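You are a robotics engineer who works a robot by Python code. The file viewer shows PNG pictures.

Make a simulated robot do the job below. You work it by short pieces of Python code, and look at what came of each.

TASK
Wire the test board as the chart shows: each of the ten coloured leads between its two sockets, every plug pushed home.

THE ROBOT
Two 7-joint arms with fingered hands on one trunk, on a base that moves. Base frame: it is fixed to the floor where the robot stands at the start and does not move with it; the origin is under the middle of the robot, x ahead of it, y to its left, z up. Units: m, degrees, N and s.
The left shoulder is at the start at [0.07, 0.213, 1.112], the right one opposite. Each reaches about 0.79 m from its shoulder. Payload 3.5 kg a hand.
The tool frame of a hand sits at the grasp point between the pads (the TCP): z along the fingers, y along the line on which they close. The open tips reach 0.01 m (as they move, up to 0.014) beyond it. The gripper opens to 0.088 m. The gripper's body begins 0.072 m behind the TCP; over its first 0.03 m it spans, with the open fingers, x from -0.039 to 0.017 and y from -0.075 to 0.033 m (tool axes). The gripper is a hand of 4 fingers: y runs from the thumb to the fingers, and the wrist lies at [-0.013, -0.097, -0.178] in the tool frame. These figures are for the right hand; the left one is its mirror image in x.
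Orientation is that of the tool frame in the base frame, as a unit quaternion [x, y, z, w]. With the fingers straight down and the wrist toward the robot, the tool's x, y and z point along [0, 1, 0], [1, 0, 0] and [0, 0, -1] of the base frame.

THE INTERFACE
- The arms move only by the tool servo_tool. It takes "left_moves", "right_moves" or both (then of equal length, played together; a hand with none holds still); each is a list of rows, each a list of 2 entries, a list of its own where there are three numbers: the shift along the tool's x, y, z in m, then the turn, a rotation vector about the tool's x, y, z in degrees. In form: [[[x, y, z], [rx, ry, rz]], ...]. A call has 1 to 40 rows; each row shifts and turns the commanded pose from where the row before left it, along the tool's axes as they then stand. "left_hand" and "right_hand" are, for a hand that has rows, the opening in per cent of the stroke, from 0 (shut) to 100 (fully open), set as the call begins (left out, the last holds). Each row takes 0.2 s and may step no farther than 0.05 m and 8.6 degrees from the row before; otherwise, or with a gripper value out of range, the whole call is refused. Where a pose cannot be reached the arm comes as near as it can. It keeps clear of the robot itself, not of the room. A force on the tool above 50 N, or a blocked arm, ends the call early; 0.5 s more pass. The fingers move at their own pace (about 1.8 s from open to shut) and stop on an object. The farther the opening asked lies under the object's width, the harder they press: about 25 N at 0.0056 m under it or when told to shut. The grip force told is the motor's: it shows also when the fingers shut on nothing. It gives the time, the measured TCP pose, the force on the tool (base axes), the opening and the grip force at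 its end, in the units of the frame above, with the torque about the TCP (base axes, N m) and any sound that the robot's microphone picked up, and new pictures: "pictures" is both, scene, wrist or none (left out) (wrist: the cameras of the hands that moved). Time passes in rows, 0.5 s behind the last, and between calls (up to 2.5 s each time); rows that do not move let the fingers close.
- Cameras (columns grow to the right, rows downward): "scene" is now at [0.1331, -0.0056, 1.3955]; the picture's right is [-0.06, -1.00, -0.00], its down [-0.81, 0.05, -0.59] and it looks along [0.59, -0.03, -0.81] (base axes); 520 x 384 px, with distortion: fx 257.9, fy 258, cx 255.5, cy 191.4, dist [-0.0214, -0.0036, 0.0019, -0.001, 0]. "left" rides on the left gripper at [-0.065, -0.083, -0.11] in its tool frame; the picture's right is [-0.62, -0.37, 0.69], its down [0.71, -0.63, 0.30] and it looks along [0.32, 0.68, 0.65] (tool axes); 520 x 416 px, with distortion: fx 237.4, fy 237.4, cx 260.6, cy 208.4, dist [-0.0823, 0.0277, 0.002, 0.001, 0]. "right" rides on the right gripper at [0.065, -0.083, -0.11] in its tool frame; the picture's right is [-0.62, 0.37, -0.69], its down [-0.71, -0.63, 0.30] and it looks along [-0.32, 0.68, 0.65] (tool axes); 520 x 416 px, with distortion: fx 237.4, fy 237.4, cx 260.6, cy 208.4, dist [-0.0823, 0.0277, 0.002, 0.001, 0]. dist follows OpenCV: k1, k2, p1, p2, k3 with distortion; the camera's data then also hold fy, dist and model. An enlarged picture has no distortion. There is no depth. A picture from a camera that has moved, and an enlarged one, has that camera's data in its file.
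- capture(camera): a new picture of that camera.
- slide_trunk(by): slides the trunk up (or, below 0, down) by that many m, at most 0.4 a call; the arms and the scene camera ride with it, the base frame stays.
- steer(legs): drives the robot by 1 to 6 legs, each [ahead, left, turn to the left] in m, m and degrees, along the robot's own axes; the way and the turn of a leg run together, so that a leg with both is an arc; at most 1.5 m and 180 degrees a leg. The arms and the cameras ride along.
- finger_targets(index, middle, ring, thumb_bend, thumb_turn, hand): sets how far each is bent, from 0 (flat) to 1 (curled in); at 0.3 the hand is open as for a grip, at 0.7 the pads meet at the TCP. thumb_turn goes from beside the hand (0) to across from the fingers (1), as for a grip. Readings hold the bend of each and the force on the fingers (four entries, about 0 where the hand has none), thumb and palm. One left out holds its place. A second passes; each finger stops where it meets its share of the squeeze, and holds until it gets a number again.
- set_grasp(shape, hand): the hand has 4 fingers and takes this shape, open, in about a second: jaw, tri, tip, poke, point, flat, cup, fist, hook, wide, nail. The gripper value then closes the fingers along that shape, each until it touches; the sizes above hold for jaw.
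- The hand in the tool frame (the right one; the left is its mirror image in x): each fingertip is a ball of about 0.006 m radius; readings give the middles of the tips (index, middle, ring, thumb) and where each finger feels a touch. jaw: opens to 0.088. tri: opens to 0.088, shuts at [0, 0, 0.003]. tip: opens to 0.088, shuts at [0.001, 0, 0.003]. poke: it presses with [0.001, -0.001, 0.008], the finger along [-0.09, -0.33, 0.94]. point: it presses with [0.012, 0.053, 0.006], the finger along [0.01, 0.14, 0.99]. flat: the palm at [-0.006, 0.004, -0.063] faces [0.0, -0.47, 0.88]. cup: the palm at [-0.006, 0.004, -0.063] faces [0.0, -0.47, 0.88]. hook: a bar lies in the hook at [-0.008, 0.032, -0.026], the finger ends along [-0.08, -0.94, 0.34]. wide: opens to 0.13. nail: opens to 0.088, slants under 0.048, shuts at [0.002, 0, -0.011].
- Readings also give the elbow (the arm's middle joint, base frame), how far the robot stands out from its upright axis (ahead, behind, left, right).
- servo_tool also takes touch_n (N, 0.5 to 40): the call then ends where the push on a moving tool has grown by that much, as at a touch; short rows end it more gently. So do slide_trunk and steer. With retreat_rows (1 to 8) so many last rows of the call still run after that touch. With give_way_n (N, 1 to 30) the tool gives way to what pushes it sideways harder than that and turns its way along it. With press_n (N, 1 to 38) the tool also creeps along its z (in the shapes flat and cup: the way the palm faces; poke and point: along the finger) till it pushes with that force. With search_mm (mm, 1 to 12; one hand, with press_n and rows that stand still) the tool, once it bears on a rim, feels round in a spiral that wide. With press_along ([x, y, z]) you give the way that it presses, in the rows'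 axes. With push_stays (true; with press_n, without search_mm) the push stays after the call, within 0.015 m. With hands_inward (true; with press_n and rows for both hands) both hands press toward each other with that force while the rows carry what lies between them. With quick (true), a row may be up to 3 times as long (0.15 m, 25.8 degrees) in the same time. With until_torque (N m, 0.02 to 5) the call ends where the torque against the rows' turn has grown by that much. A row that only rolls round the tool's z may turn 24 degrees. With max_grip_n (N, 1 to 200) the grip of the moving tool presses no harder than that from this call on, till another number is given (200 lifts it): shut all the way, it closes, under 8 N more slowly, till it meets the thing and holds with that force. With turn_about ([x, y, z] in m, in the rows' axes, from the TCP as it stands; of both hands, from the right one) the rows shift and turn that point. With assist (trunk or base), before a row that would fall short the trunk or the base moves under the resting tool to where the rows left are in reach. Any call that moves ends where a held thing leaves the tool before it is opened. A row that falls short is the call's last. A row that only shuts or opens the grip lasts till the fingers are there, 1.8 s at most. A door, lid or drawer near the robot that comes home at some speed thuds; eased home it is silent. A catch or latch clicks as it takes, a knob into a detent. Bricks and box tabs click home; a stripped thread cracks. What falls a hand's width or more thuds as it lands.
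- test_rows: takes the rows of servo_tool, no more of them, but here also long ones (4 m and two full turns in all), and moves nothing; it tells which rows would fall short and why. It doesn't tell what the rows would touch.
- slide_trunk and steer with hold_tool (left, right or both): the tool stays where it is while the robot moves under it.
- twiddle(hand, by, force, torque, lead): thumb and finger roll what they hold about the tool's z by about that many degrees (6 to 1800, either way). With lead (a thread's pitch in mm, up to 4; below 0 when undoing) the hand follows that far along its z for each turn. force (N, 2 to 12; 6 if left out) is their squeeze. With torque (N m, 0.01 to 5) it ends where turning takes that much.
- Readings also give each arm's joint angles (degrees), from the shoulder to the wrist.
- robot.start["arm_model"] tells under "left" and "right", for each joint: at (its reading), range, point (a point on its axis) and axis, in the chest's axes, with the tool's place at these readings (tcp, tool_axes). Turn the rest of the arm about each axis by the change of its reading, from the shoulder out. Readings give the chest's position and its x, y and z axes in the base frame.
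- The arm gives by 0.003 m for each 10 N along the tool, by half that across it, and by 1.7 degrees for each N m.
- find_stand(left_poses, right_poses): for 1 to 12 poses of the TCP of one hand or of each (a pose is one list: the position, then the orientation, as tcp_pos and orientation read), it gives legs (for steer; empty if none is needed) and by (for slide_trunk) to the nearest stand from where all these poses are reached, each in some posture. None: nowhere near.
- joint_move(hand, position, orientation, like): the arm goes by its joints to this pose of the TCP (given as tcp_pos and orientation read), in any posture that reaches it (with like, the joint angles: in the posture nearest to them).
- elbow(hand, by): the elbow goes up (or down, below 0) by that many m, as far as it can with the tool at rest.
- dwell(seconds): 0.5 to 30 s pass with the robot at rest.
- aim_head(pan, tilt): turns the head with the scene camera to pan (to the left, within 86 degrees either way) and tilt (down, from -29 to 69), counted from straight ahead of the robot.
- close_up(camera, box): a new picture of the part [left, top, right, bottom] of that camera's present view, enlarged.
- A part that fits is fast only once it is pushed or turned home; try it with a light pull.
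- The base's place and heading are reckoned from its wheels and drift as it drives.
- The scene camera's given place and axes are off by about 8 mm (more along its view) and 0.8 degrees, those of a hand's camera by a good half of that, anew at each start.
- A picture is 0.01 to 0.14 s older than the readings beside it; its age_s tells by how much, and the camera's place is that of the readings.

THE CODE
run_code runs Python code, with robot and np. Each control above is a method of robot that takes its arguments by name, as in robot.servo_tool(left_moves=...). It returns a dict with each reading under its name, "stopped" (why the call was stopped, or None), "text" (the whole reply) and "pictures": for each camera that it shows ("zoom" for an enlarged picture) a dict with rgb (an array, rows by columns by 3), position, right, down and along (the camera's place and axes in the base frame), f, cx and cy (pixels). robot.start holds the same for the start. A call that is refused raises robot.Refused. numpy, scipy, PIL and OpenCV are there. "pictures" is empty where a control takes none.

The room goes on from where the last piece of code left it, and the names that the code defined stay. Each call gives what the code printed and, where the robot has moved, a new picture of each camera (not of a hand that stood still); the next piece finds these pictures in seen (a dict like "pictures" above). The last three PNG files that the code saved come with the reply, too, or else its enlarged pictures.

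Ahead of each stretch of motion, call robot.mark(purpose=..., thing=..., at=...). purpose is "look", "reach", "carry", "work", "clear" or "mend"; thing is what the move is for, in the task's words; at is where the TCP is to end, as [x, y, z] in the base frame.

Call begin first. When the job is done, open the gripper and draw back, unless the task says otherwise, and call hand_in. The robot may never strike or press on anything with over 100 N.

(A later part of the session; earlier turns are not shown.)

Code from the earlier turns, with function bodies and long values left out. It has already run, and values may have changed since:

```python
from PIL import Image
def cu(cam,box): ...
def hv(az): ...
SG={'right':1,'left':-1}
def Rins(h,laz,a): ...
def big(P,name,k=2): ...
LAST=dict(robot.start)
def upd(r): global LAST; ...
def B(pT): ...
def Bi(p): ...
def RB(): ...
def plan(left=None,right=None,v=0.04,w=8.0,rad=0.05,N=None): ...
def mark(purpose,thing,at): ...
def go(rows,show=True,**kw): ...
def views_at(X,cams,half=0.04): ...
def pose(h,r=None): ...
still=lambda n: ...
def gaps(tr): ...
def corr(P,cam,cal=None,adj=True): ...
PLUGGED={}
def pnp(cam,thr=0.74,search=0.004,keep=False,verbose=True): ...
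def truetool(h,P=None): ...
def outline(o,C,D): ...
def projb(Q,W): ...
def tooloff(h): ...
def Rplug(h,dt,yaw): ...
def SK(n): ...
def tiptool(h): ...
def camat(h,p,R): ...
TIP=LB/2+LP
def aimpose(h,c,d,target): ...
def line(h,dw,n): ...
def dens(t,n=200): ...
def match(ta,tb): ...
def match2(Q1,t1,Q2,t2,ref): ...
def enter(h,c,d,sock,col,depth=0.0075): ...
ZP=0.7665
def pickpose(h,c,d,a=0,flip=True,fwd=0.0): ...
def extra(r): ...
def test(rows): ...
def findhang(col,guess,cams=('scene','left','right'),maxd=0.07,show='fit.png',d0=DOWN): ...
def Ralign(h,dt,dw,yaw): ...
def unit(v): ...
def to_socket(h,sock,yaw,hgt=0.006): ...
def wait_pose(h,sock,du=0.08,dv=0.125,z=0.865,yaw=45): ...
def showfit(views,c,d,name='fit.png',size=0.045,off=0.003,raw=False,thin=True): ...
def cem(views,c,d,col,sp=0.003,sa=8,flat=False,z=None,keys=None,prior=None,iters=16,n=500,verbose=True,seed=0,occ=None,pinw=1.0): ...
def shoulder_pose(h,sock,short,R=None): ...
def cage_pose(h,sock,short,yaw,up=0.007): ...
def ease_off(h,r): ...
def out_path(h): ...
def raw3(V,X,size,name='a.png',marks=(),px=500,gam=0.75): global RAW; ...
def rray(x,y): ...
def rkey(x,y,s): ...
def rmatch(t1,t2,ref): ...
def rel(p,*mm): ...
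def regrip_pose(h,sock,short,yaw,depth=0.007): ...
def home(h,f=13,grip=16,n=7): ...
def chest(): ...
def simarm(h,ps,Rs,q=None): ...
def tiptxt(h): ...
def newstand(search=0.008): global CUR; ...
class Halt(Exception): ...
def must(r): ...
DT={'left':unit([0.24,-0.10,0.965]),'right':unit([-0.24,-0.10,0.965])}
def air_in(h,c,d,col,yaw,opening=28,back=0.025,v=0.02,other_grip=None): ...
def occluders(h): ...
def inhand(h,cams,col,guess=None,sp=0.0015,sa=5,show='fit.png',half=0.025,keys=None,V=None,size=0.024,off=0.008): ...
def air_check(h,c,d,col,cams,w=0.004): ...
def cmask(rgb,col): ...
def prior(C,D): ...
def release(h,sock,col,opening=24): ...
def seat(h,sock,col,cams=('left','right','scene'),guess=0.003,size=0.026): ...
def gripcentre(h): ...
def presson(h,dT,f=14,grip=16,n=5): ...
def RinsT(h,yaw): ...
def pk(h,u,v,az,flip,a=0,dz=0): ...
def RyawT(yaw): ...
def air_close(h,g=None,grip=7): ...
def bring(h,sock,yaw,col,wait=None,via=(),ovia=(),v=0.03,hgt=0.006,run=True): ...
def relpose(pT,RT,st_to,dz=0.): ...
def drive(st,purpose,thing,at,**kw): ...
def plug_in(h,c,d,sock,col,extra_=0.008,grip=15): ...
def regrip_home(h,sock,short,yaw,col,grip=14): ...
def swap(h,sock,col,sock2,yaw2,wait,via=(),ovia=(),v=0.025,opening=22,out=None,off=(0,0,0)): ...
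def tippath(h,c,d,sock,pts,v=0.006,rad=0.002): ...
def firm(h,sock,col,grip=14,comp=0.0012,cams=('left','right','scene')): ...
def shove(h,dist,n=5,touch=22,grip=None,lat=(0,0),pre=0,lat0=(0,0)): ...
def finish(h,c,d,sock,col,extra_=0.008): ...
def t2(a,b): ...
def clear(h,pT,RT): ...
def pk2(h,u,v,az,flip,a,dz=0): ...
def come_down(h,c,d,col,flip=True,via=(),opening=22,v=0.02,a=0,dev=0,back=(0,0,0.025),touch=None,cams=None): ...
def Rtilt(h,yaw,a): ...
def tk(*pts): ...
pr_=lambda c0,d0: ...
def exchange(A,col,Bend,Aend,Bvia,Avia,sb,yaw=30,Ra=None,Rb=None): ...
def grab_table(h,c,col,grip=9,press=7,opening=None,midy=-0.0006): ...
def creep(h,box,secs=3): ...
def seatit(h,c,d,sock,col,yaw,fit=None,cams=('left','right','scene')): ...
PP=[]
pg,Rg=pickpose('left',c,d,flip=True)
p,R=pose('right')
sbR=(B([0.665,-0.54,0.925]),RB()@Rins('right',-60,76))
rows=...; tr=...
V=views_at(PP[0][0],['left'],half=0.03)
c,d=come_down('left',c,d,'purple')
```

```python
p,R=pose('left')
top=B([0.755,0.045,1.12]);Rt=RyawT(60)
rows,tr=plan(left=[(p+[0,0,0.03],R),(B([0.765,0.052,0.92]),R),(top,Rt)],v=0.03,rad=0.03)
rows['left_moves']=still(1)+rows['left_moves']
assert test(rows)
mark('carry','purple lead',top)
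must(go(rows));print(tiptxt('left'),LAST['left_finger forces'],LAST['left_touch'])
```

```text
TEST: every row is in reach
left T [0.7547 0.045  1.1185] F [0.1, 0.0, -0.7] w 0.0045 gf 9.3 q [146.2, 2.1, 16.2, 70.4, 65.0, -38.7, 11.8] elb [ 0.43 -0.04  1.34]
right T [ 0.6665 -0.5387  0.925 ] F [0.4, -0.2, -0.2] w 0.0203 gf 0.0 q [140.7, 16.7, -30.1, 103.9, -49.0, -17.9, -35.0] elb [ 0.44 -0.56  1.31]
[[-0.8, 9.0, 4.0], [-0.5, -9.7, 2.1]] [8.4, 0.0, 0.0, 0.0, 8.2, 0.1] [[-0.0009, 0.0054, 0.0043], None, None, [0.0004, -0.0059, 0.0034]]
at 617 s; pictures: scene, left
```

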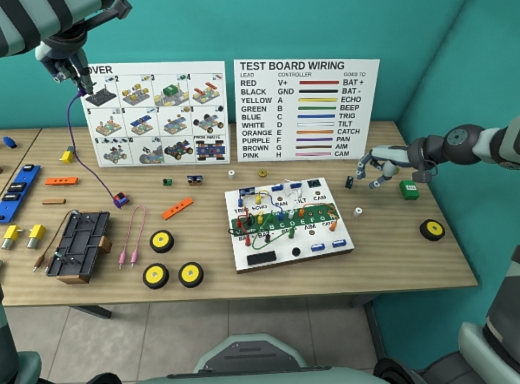

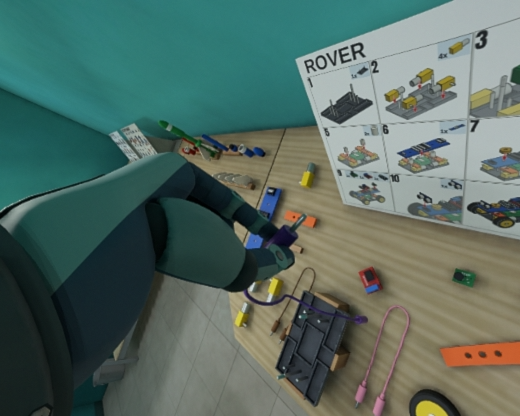

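```python
Pa=cu('left',[225,195,325,275])
r=go({'left_moves':still(1)},show=False,max_grip_n=4.5);print(r['time_s'],r['left_finger forces'],tiptxt('left'),r['left_touch'])
r=upd(robot.dwell(seconds=1.0));Pa=cu('left',[225,195,325,275]);print(r['time_s'],r['left_finger forces'],tiptxt('left'),r['left_touch'])
r=upd(robot.dwell(seconds=2.0));Pb=cu('left',[225,195,325,275]);print(r['time_s'],r['left_finger forces'],tiptxt('left'),r['left_touch'])
Image.fromarray(np.hstack([Pa['rgb'],Pb['rgb'],np.clip(128+3*(Pb['rgb'].astype(int)-Pa['rgb']),0,255).astype(np.uint8)])).save('a.png')
```

```text
618.7 [5.6, 0.0, 0.0, 0.0, 5.8, 0.1] [[-0.8, 9.0, 4.0], [-1.3, -9.5, 3.1]] [[-0.0008, 0.0056, 0.004], None, None, [-0.0016, -0.0059, 0.0032]]
619.8 [4.5, 0.0, 0.0, 0.1, 4.5, 0.1] [[0.1, 10.2, 4.3], [-0.9, -9.0, 2.7]] [[-0.0014, 0.0061, 0.0055], None, None, [-0.001, -0.0058, 0.0034]]
621.8 [4.5, 0.0, 0.1, 0.1, 4.5, 0.0] [[0.1, 10.2, 4.3], [-0.9, -9.0, 2.7]] [[-0.0004, 0.006, 0.0052], None, None, [-0.0008, -0.0062, 0.0043]]
at 622 s; pictures: scene, a.png
```

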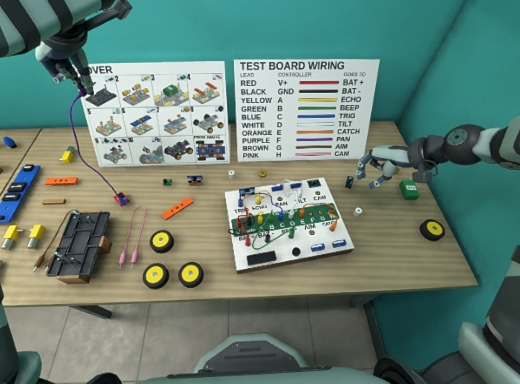

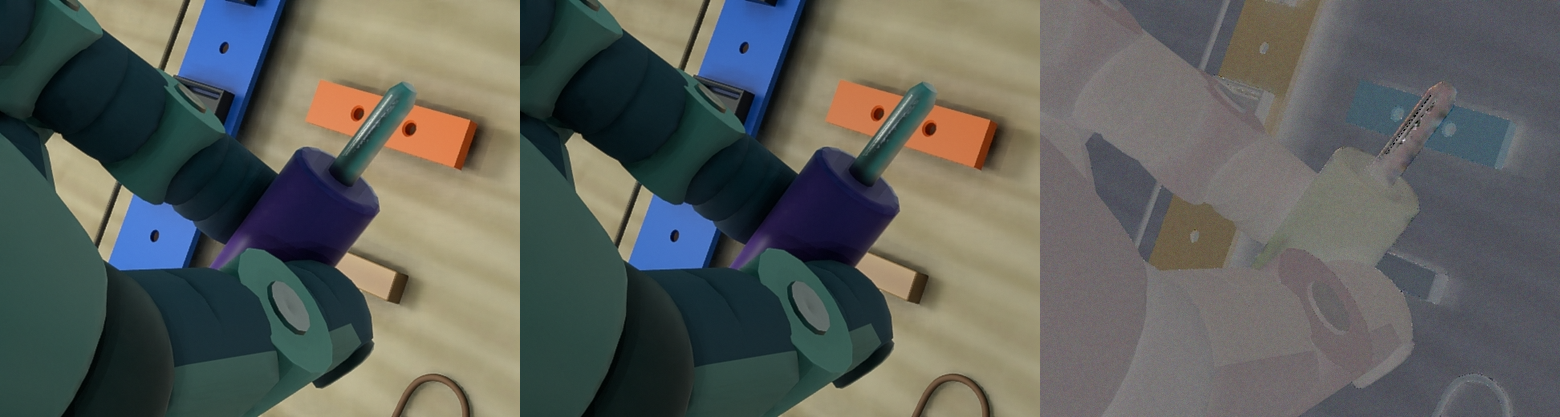

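```python
A_=B([0.605,-0.455,1.19])
rows,tr=plan(left=[(B([0.71,-0.08,1.185]),RyawT(10)),(B([0.65,-0.28,1.19]),RyawT(-45)),(A_,RyawT(-76))],v=0.035,rad=0.08)
print(len(rows['left_moves']),gaps(tr).min());assert test(rows) and gaps(tr).min()>0.02
mark('carry','purple lead',A_)
must(go(rows));print(tiptxt('left'),LAST['left_finger forces'],LAST['left_touch'])
```

```text
22 0.13223515160286375
TEST: every row is in reach
left T [ 0.6036 -0.455   1.1888] F [0.1, -0.1, 0.5] w 0.004 gf 4.7 q [148.5, -12.2, 57.5, 62.0, 8.1, -55.7, -34.4] elb [ 0.41 -0.13  1.34]
right T [ 0.6665 -0.5387  0.925 ] F [0.8, 0.8, 0.9] w 0.0203 gf 0.2 q [140.8, 16.6, -30.0, 103.9, -48.9, -17.8, -34.9] elb [ 0.44 -0.56  1.31]
[[0.1, 10.2, 4.3], [-0.9, -9.0, 2.7]] [4.7, 0.0, 0.0, 0.0, 4.4, 0.0] [[-0.0003, 0.0057, 0.0051], None, None, [-0.0011, -0.0049, 0.0041]]
at 627 s; pictures: scene, left
```

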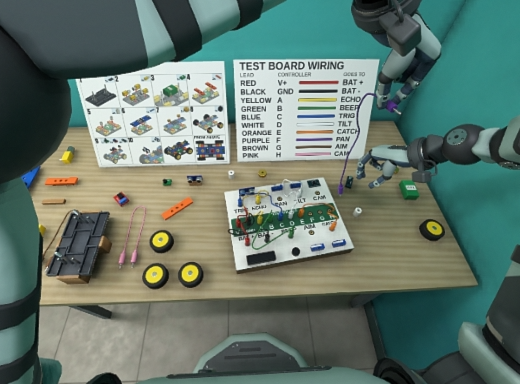

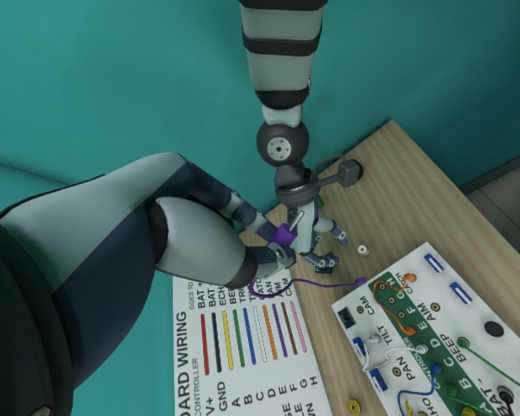

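```python
c,d,V=findhang('purple',B([0.668,-0.445,0.9]))
X=B([0.655,-0.415,0.80]);V2=views_at(X,['scene','left','right'],half=0.10)
raw3(V2,X,0.10,'a.png',px=640,gam=0.9,marks=[SK(k) for k in('F','G','H','PAN','AIM','CAM')])
```

```text
blob [ 0.6659 -0.4371  0.8936] miss [0.1 0.9 0.8]
cem [26.8, 22.3, 26.5] T [ 0.6666 -0.4376  0.8921] dirT [-0.061 -0.026 -0.998]
at 630 s; pictures: fit.png, a.png
```

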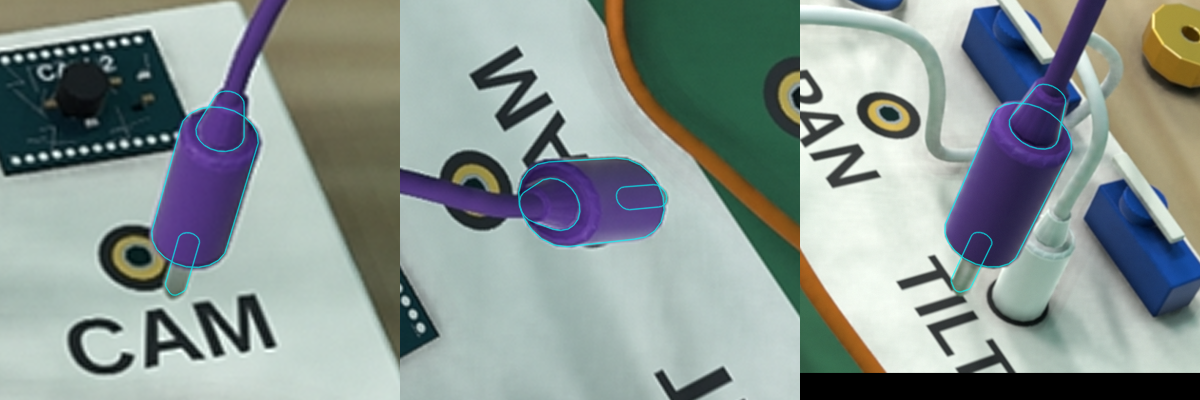

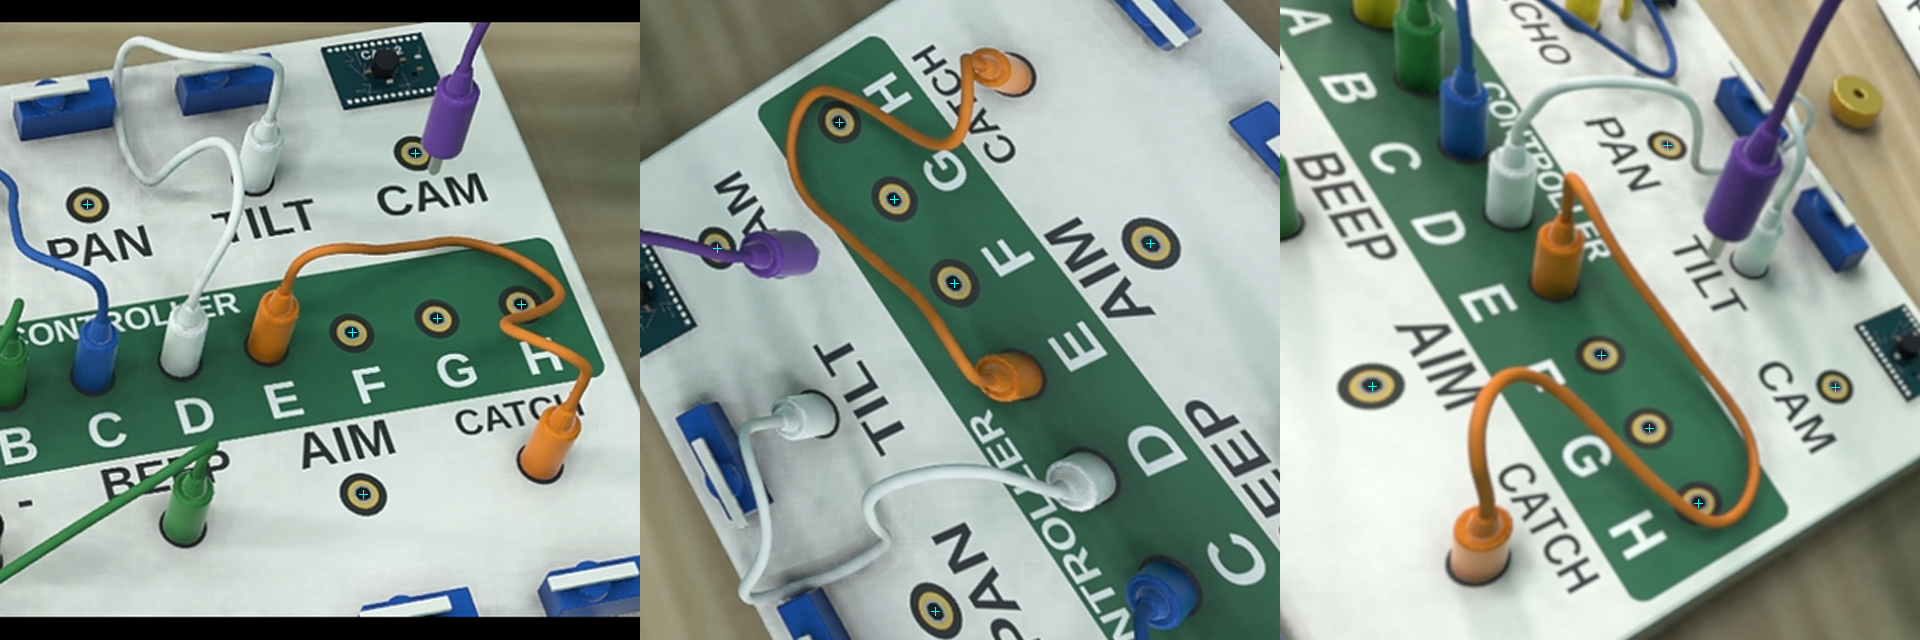

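```python
ts=[(283,290),(300,265),(335,252),(380,250),(420,246),(460,241),(500,252),(540,272),(558,295),(545,310),(515,316),(505,324),(520,335),(560,352),(585,375),(578,400)]
tl=[(985,380),(955,345),(925,300),(880,260),(840,225),(800,180),(793,140),(805,100),(825,92),(860,108),(900,132),(935,146),(960,130),(968,90),(968,62)]
tr_=[(1568,215),(1571,178),(1600,215),(1640,275),(1690,360),(1735,420),(1752,460),(1740,505),(1718,522),(1690,505),(1640,460),(1580,400),(1530,374),(1490,395),(1478,450)]
print('orange rel F');rmatch(tl,tr_,SK('F'))
Rg=air_in('right',c,d,'purple',30)
c,d,g=air_check('right',c,d,'purple',['left','right'])
```

```text
orange rel F
[-4. 27. 36.] 0.0 | [-8. 20. 63.] 0.1 | [-29. -36. 127.] 0.1 | [ 1. -5. 52.] 0.1 | [-10. -48.  88.] 0.0 | [ 11. -49.  44.] 0.0 | [ 32. -45.  -9.] 0.3 | [ 18. -61.   2.] 0.1 | [  59.  -31. -140.] 0.1 | [  0. -59.  17.] 0.0 | [-11. -47.  30.] 0.1 | [-23. -34.  49.] 0.2 | [-33. -30.  60.] 0.0 | [-43. -35.  65.] 0.1 | [-48. -44.  61.] 0.1 | 
rows 9 gap 0.094
TEST: every row is in reach
cem [20.4, 27.5] T [ 0.6672 -0.434   0.8922] dirT [-0.061 -0.005 -0.998]
moved mm [-0.5  3.6  0.2] grip point in tool mm [2.8 2.2 3.4] d [-0.2803 -0.0903  0.9556] tips [[7.6, 17.4, 2.7], [-6.3, 19.1, 4.4], [-0.1, -19.2, 2.1]]
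at 632 s; pictures: scene, right, fit.png
```

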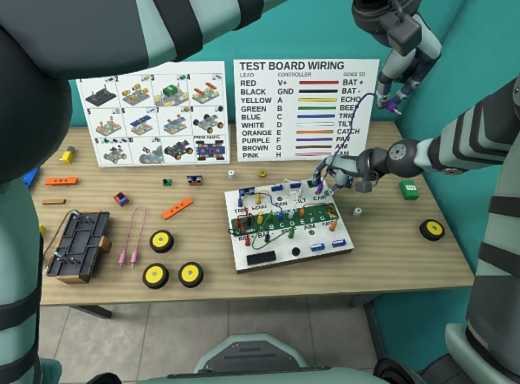

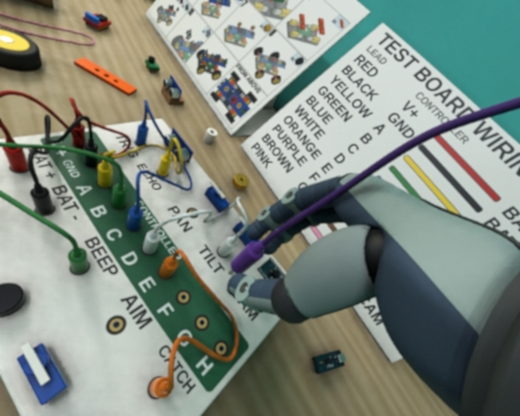

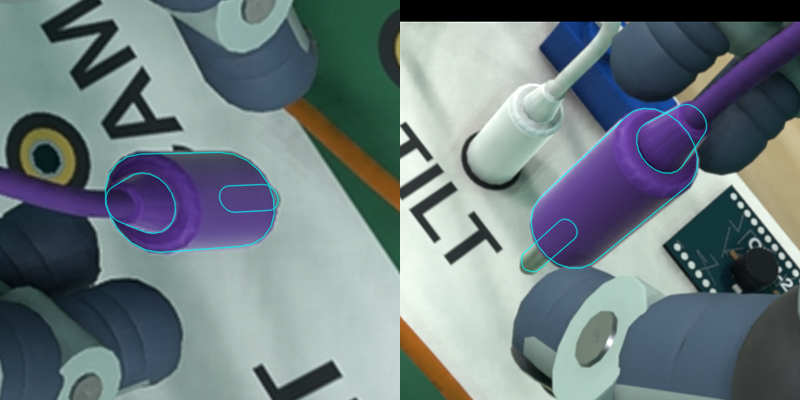

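```python
air_close('right',g,grip=6)
g_,rr=gripcentre('right');print(g_,rr);assert 0.008<rr<0.0118
exchange('left','purple',[0.66,-0.475,1.128],[0.605,-0.36,1.0],[0.68,-0.49,0.985],[0.60,-0.33,1.10],[0.665,-0.35,0.94],Ra=RyawT(-82),Rb=Rplug('right',DT['right'],30))
print(LAST['stands out'])
```

```text
shut w 0.0039 4.0 [1.6, 2.6, 0.0, 0.1, 3.7, 0.0] [[7.0, 7.1, 3.8], [-7.1, 5.7, 3.8], [-0.5, -11.1, 3.0]]
[ 0.0007 -0.0009  0.0035] 0.01019595701082748
gap 0.081 dist [0.29 0.27 0.24 0.22 0.2  0.18 0.17 0.16 0.15 0.16 0.18 0.18]
TEST: every row is in reach
right [[8.4, 6.7, 3.6], [-8.2, 5.5, 4.2], [0.0, -10.4, 2.5]] 5.5
TEST: every row is in reach
left T [ 0.6645 -0.3497  0.9407] F [-0.2, 0.3, -0.3] w 0.079 gf 0.1 q [131.2, 1.0, 47.4, 100.6, 18.5, -1.5, -9.8] elb [ 0.48 -0.06  1.28]
right T [ 0.6587 -0.476   1.1265] F [-0.4, -0.7, -0.4] w 0.0043 gf 4.8 q [166.5, 10.1, -26.0, 101.8, -53.0, -34.1, -10.4] elb [ 0.34 -0.53  1.38]
right [[8.4, 6.7, 3.6], [-8.2, 5.5, 4.2], [-0.3, -9.7, 1.8]]
[0.555, 0.265, 0.278, 0.428]
at 643 s; pictures: scene, right, left
```

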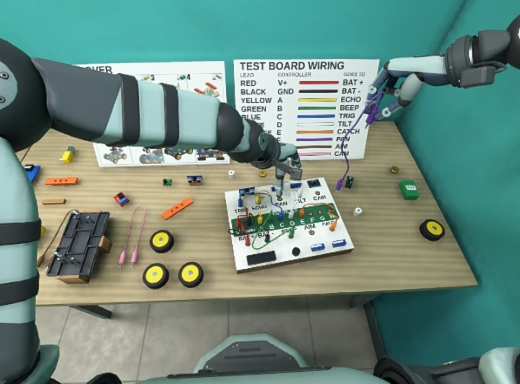

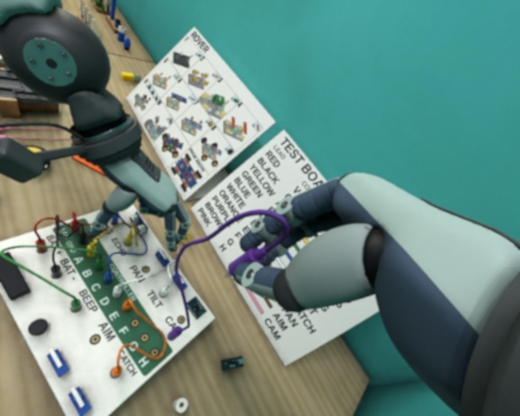

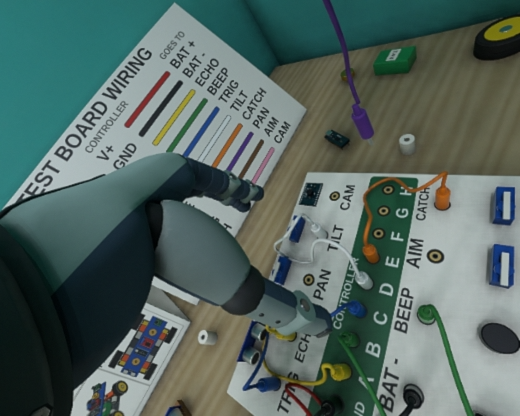

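```python
c,d,V=findhang('purple',B([0.665,-0.455,0.91]),show=None)
c,d,V=findhang('purple',c,show='b.png')
Rg=air_in('left',c,d,'purple',-30)
c,d,g=air_check('left',c,d,'purple',['left','right'])
```

```text
blob [ 0.6505 -0.4538  0.9043] miss [0.6 0.7 1. ]
cem [27.2, 35.3, 11.6] T [ 0.6512 -0.454   0.9025] dirT [-0.202  0.143 -0.969]
blob [ 0.6505 -0.453   0.9053] miss [0.4 0.3 0.2]
cem [29.0, 36.1, 23.6] T [ 0.6505 -0.453   0.9038] dirT [-0.176  0.112 -0.978]
rows 9 gap 0.07
TEST: every row is in reach
cem [12.3, 20.9] T [ 0.6507 -0.453   0.9035] dirT [-0.177  0.106 -0.979]
moved mm [ 0.2  0.1 -0.3] grip point in tool mm [ 0.1 -0.9  3.3] d [ 0.2855 -0.0995  0.9532] tips [[-6.5, 18.8, 2.9], [6.8, 17.5, 2.7], [-0.8, -18.7, 2.9]]
at 661 s; pictures: scene, left, b.png, fit.png
```

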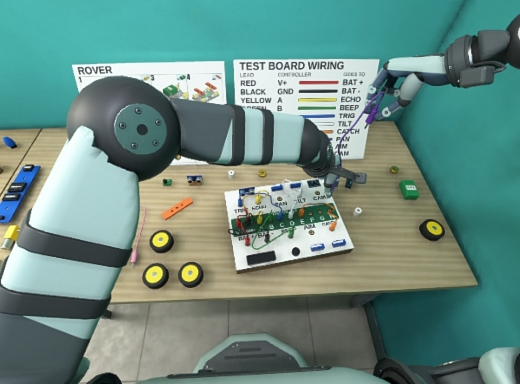

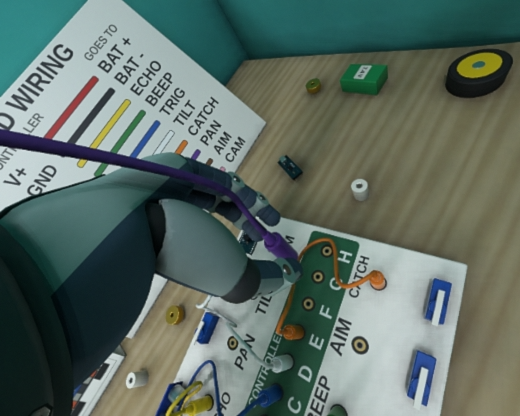

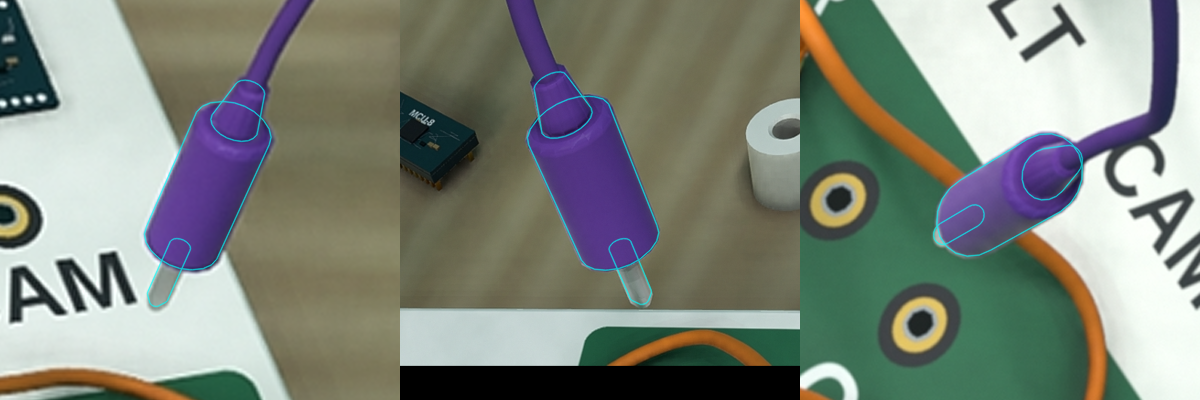

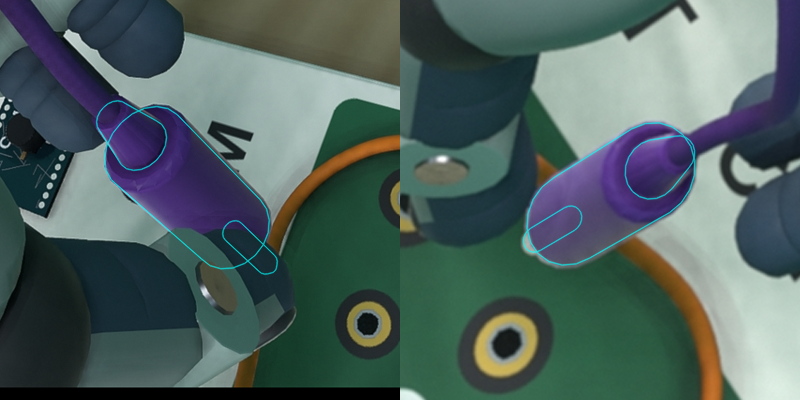

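```python
air_close('left',g,grip=6)
g_,rr=gripcentre('left');print(g_,rr);assert 0.008<rr<0.0118
bring('left','PAN',-48,'purple',wait=wait_pose('right','PAN',du=0.03,dv=0.15,z=0.895),via=[[0.69,-0.36,0.912],[0.703,-0.345,0.895]],ovia=[[0.70,-0.50,1.03]])
c,d,V=inhand('left',['right','left','scene'],'purple',sa=5)
print('tip',np.round((Bi(c+d*TIP)-Bi(SK('PAN')))*1000,1))
raw3(V,c+d*(TIP-0.006),0.022,'a.png',marks=[c+d*TIP,SK('PAN')],gam=0.8,px=500)
```

```text
shut w 0.0044 6.0 [2.6, 3.0, 0.0, 0.1, 5.4, 0.0] [[-6.7, 9.6, 2.8], [6.8, 7.5, 4.2], [-0.1, -9.3, 3.2]]
[-0.0011  0.0009  0.0034] 0.010258923016339754
12 gap 0.071 dist [0.21, 0.2, 0.19, 0.18, 0.17, 0.17, 0.17, 0.17, 0.17, 0.17, 0.16, 0.16]
TEST: every row is in reach
left T [ 0.7022 -0.3476  0.8369] F [-0.7, -0.5, -0.3] w 0.0043 gf 5.8 q [114.2, -1.6, 36.2, 89.1, 0.9, 2.8, -36.8] elb [ 0.53 -0.06  1.21]
right T [ 0.734  -0.4966  0.8954] F [-0.1, 0.9, 0.3] w 0.0044 gf 3.5 q [127.2, 16.2, -19.8, 86.7, -51.9, -17.5, -40.0] elb [ 0.49 -0.56  1.25]
[[-8.1, 9.1, 2.7], [7.7, 7.2, 3.6], [0.3, -7.1, 2.7]] [[9.5, 6.8, 3.6], [-8.2, 5.5, 4.2], [0.5, -10.7, 2.9]]
cem [17.1, 14.9, 12.4] T [ 0.7025 -0.3485  0.8288] dirT [ 0.009  0.035 -0.999]
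left in hand c [0.0002 0.001  0.0074] d [ 0.1727 -0.1202  0.9776] tip [ 0.0045 -0.002   0.0322] depth from rear mm 8.1
tip [-0.4 -0.5  7. ]
at 665 s; pictures: scene, right, left, fit.png, a.png
```

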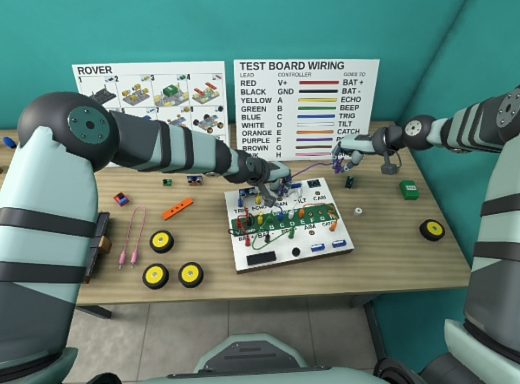

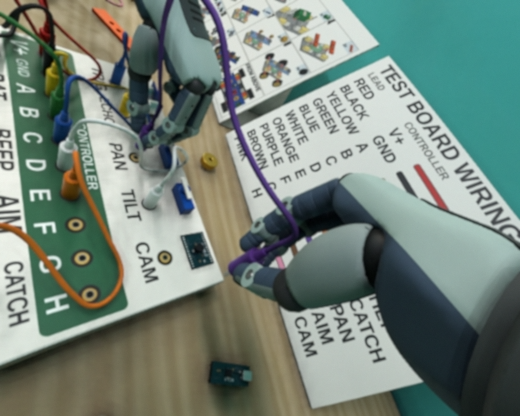

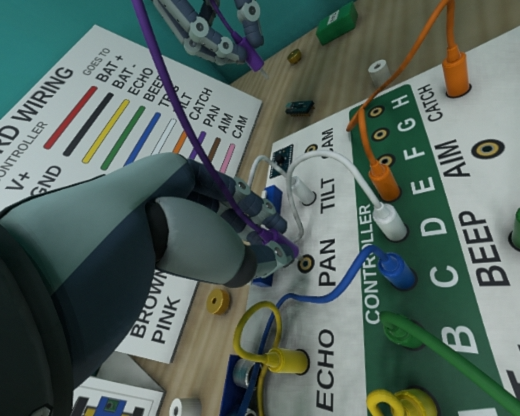

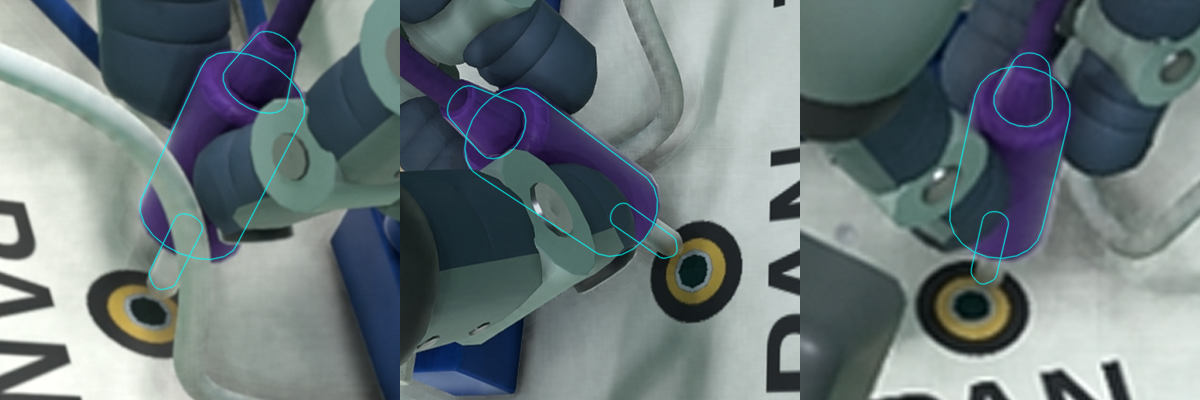

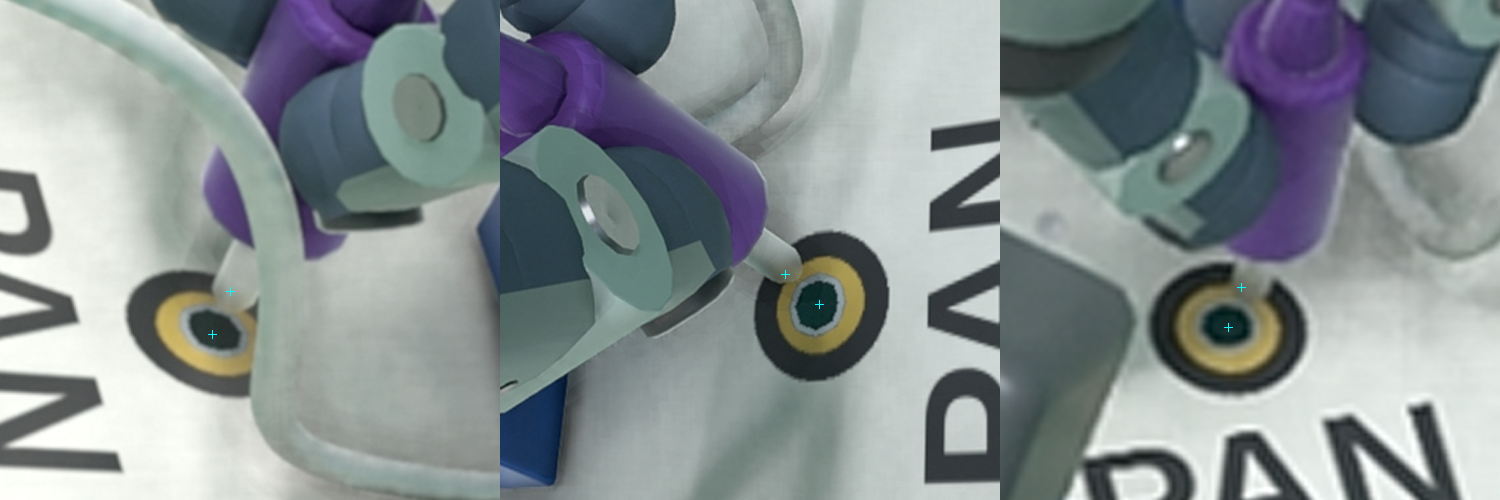

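```python
c,d,V=inhand('left',None,'purple',V=V,keys=[rkey(230,302,TIP),rkey(793,274,TIP),rkey(1248,292,TIP)],sp=0.0008,sa=2,show=None)
ok=seatit('left',c,d,'PAN','purple',-48)
```

```text
cem [17.0, 14.4, 12.0] T [ 0.7025 -0.3486  0.8287] dirT [ 0.006  0.019 -1.   ]
left in hand c [0.0001 0.0011 0.0076] d [ 0.1598 -0.1103  0.981 ] tip [ 0.0041 -0.0017  0.0324] depth from rear mm 8.0
rows 8 tip depth mm 7.3 F [0.6, 0.7, 5.0]
firm [[-6.6, 9.0, 3.7], [7.4, 7.9, 2.9], [-0.2, -6.2, 2.9]] [7.7, 7.0, 0.0, 0.0, 12.0, 0.1] F [ 0.9 -2.   2.8]
cem [16.3, 16.5, 13.3] T [ 0.7033 -0.3466  0.8154] dirT [-0.011 -0.008 -1.   ]
short mm 6.0 lean deg 0.7
>> heard: snap
moved [ -0.6   1.5 -10.1] F [-2.5  4.6 12.4] [[-10.3, 10.1, 3.9], [7.8, 0.6, 0.0], [-0.8, -3.6, 1.3]] [14.4, 14.2, 0.0, 0.1, 14.1, 0.0]
snap True
at 670 s; pictures: scene, left, fit.png
```

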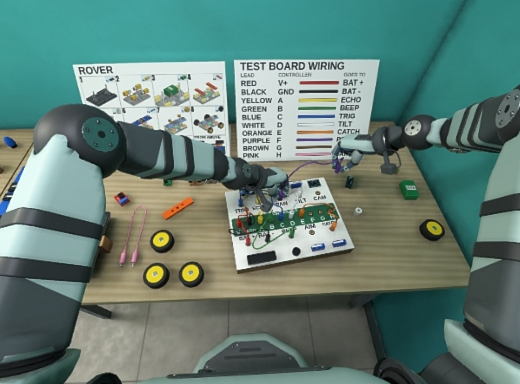

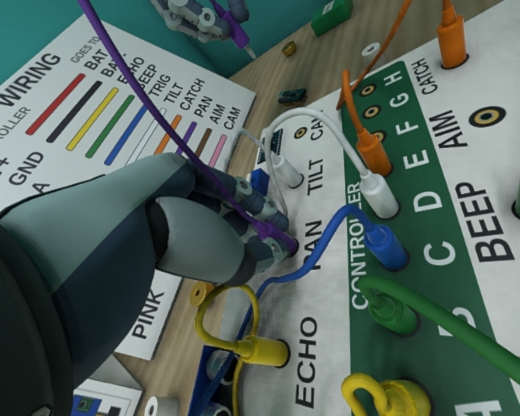

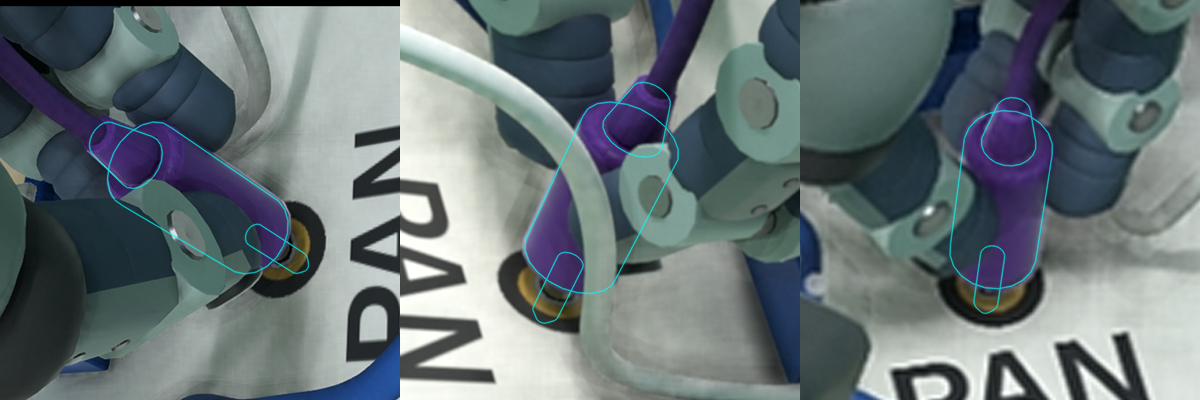

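```python
def swap2(h,sock,col,sock2,yaw2,wait,pts,ovia=(),v=0.025,opening=20):
    """as swap, but the incoming plug follows tip offsets pts (m, bench axes) from sock2"""
    o='left' if h=='right' else 'right'
    if sock not in PLUGGED: release(h,sock,col)
    pre,Ri=to_socket(o,sock2,yaw2,0.0);wp,Rw=wait;po,Ro=pose(o);p,R=pose(h)
    out=[(p+[0,0,0.03],R),(p+[0,0,0.075]+RB()@np.array([0,-SG[h]*0.015,0]),R)]
    rows,tr=plan(**{h:out+[(B(x),Rw) for x in ovia]+[(wp,Rw)],o:[(pre+RB()@np.array(q),Ri) for q in pts]},v=v,rad=0.015)
    n=len(rows[h+'_moves'])
    rows[h+'_moves']=still(2)+rows[h+'_moves']+still(2);rows[o+'_moves']=still(4)+rows[o+'_moves']
    t2={h:([p]*2+list(tr[h][0])+[tr[h][0][-1]]*2,[R]*2+list(tr[h][1])+[tr[h][1][-1]]*2),o:([po]*4+list(tr[o][0]),[Ro]*4+list(tr[o][1]))}
    G=gaps(t2);print(n,'gap',np.round(G.min(),3));assert test(rows) and G.min()>0.02
    mark('carry',col+' lead',pre)
    must(go(rows,**{h+'_hand':opening}));print(tiptxt(o))
ci,di,Vi=inhand('right',['right','scene'],'purple',sa=5,show=None)
swap2('left','PAN','purple','F',25,wait_pose('left','F',du=0.055,dv=0.135,z=0.915),[(0.0,-0.02,0.085),(-0.038,0.004,0.07),(-0.036,0.003,0.012),(0,0,0.007)])
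c,d,V=inhand('right',['right','left','scene'],'purple',sa=5)
print('tip',np.round((Bi(c+d*TIP)-Bi(SK('F')))*1000,1))
raw3(V,c+d*(TIP-0.006),0.022,'a.png',marks=[c+d*TIP,SK('F')],gam=0.7,px=500)
```

```text
cem [21.1, 17.6] T [ 0.7327 -0.4937  0.887 ] dirT [ 0.002 -0.005 -1.   ]
right in hand c [ 0.0002 -0.0008  0.0085] d [-0.145  -0.1036  0.984 ] tip [-0.0035 -0.0034  0.0334] depth from rear mm 7.1
eased F [-3.1, 0.8, 1.0]
13 gap 0.08
TEST: every row is in reach
left T [ 0.7071 -0.2893  0.9167] F [0.1, 0.8, -0.3] w 0.0168 gf 0.1 q [126.5, 9.5, 36.3, 98.7, 2.2, -2.4, -35.7] elb [ 0.5  -0.01  1.26]
right T [ 0.6508 -0.4252  0.839 ] F [-1.0, -0.3, 0.0] w 0.0043 gf 4.9 q [130.3, 4.6, -15.8, 121.5, -41.6, 20.8, -38.0] elb [ 0.49 -0.5   1.28]
[[6.9, 7.7, 4.5], [-7.7, 5.4, 4.1], [0.1, -11.1, 1.6]]
cem [22.4, 24.4, 15.4] T [ 0.6516 -0.4231  0.8299] dirT [-0.017  0.002 -1.   ]
right in hand c [ 0.0006 -0.0013  0.0078] d [-0.1375 -0.1134  0.984 ] tip [-0.0029 -0.0042  0.0327] depth from rear mm 8.0
tip [-1.   2.   8.1]
at 675 s; pictures: scene, right, left, fit.png, a.png
```

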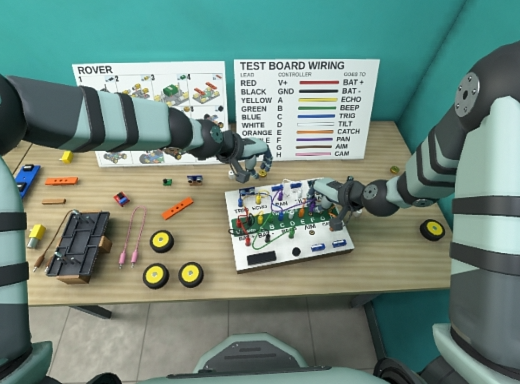

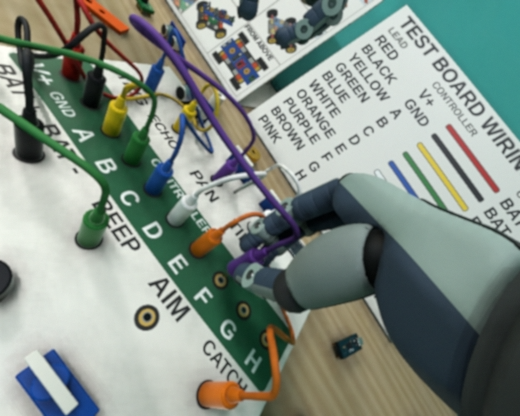

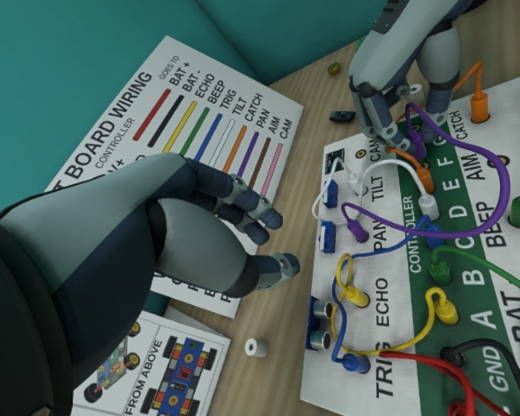

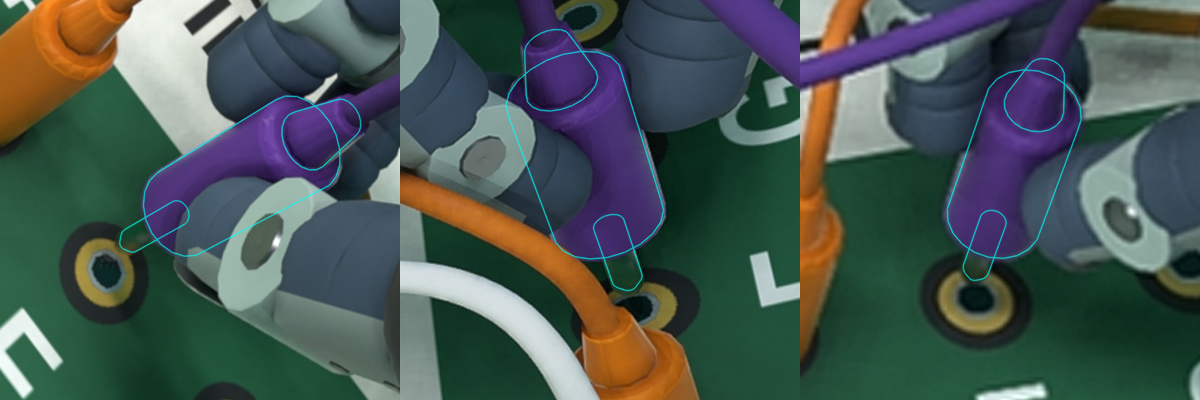

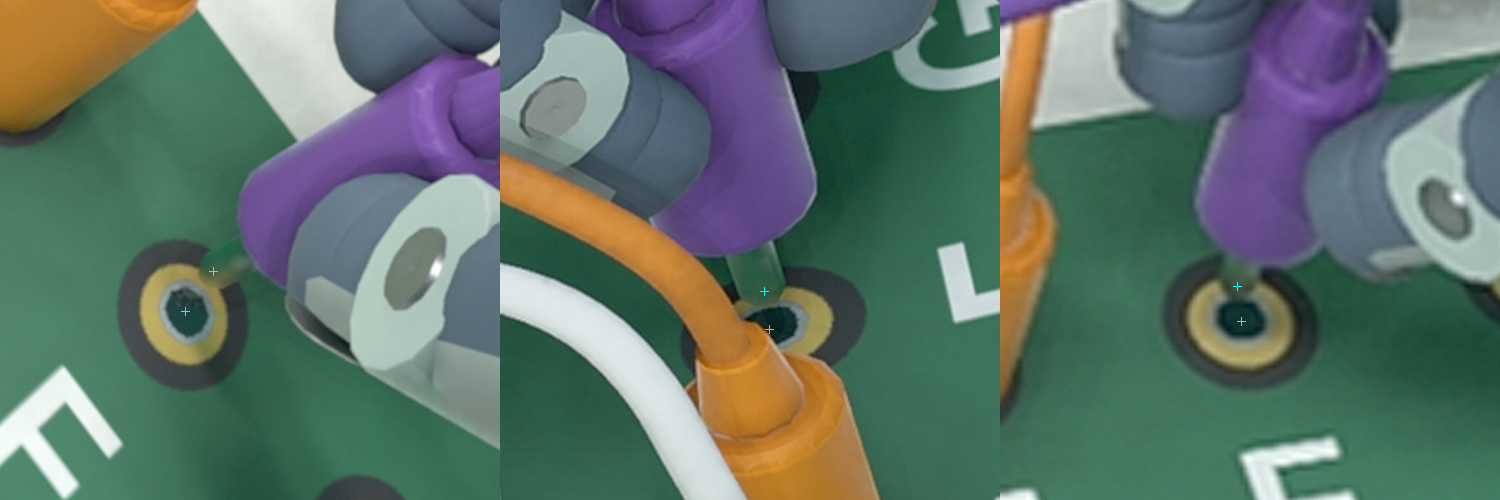

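```python
c,d,V=inhand('right',None,'purple',V=V,keys=[rkey(210,277,TIP),rkey(762,299,TIP),rkey(1237,290,TIP)],sp=0.0008,sa=2,show=None)
ok=seatit('right',c,d,'F','purple',25)
```

```text
cem [23.2, 23.7, 15.4] T [ 0.6516 -0.4232  0.8297] dirT [-0.019  0.004 -1.   ]
right in hand c [ 0.0005 -0.0013  0.008 ] d [-0.1348 -0.1146  0.9842] tip [-0.0029 -0.0042  0.0329] depth from rear mm 7.8
rows 9 tip depth mm 6.9 F [-0.2, -1.1, 3.4]
firm [[8.4, 7.0, 2.8], [-7.7, 6.1, 3.5], [0.2, -8.8, 2.4]] [7.1, 8.4, 0.1, 0.1, 12.4, 0.0] F [ 2.4 -0.5  1.5]
cem [14.8, 18.1, 11.5] T [ 0.6524 -0.4252  0.8154] dirT [-0.009  0.002 -1.   ]
short mm 6.1 lean deg 0.5
>> heard: snap
moved [-1.8  0.7 -9. ] F [-0.6 -0.4 13.1] [[8.6, 7.6, 4.7], [-8.2, 5.4, 2.9], [1.4, -7.5, 1.2]] [10.3, 10.0, 0.1, 0.0, 15.4, 0.0]
snap True
at 679 s; pictures: scene, right, fit.png
```

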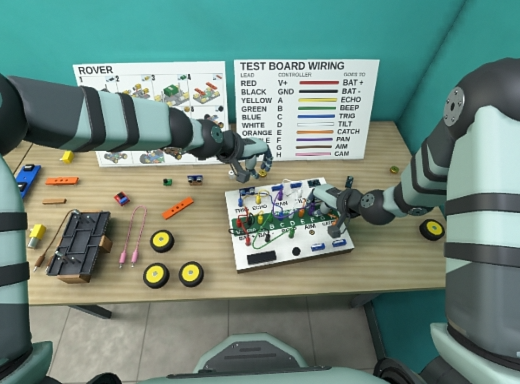

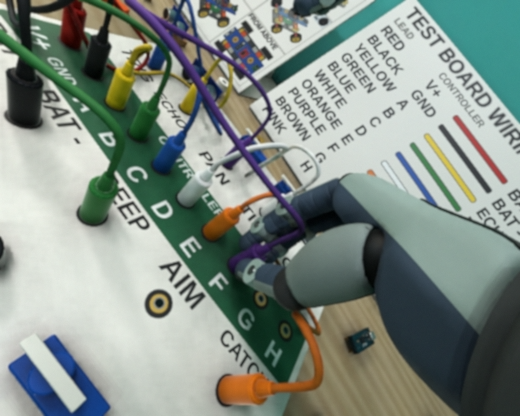

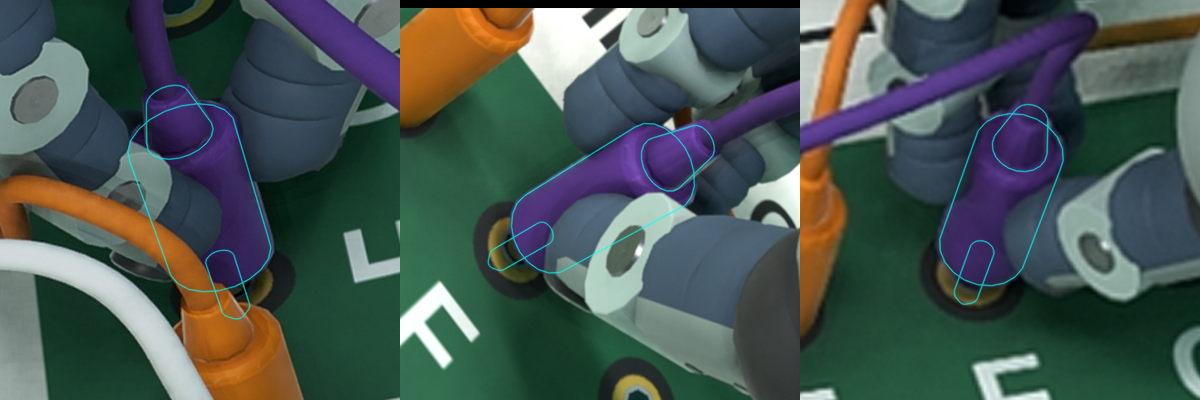

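```python
P2=cu('scene',[15,195,115,295]);big(P2,'b.png')
BR=[]
for c0 in([0.552,0.28,ZP],[0.537,0.255,ZP]):
    V=views_at(B(c0),['scene'],half=0.035)
    c,d=cem(V,B(c0),RB()@hv(155),'brown',sp=0.004,sa=7,flat=True,z=ZP);BR.append((c,d,V))
showfit(BR[0][2],BR[0][0],BR[0][1],size=0.05)
```

```text
cem [25.4] T [0.5561 0.2752 0.7665] dirT [-0.987  0.161  0.   ]
cem [12.4] T [0.5575 0.2531 0.7665] dirT [-0.999 -0.034  0.   ]
at 679 s; pictures: b.png, fit.png
```

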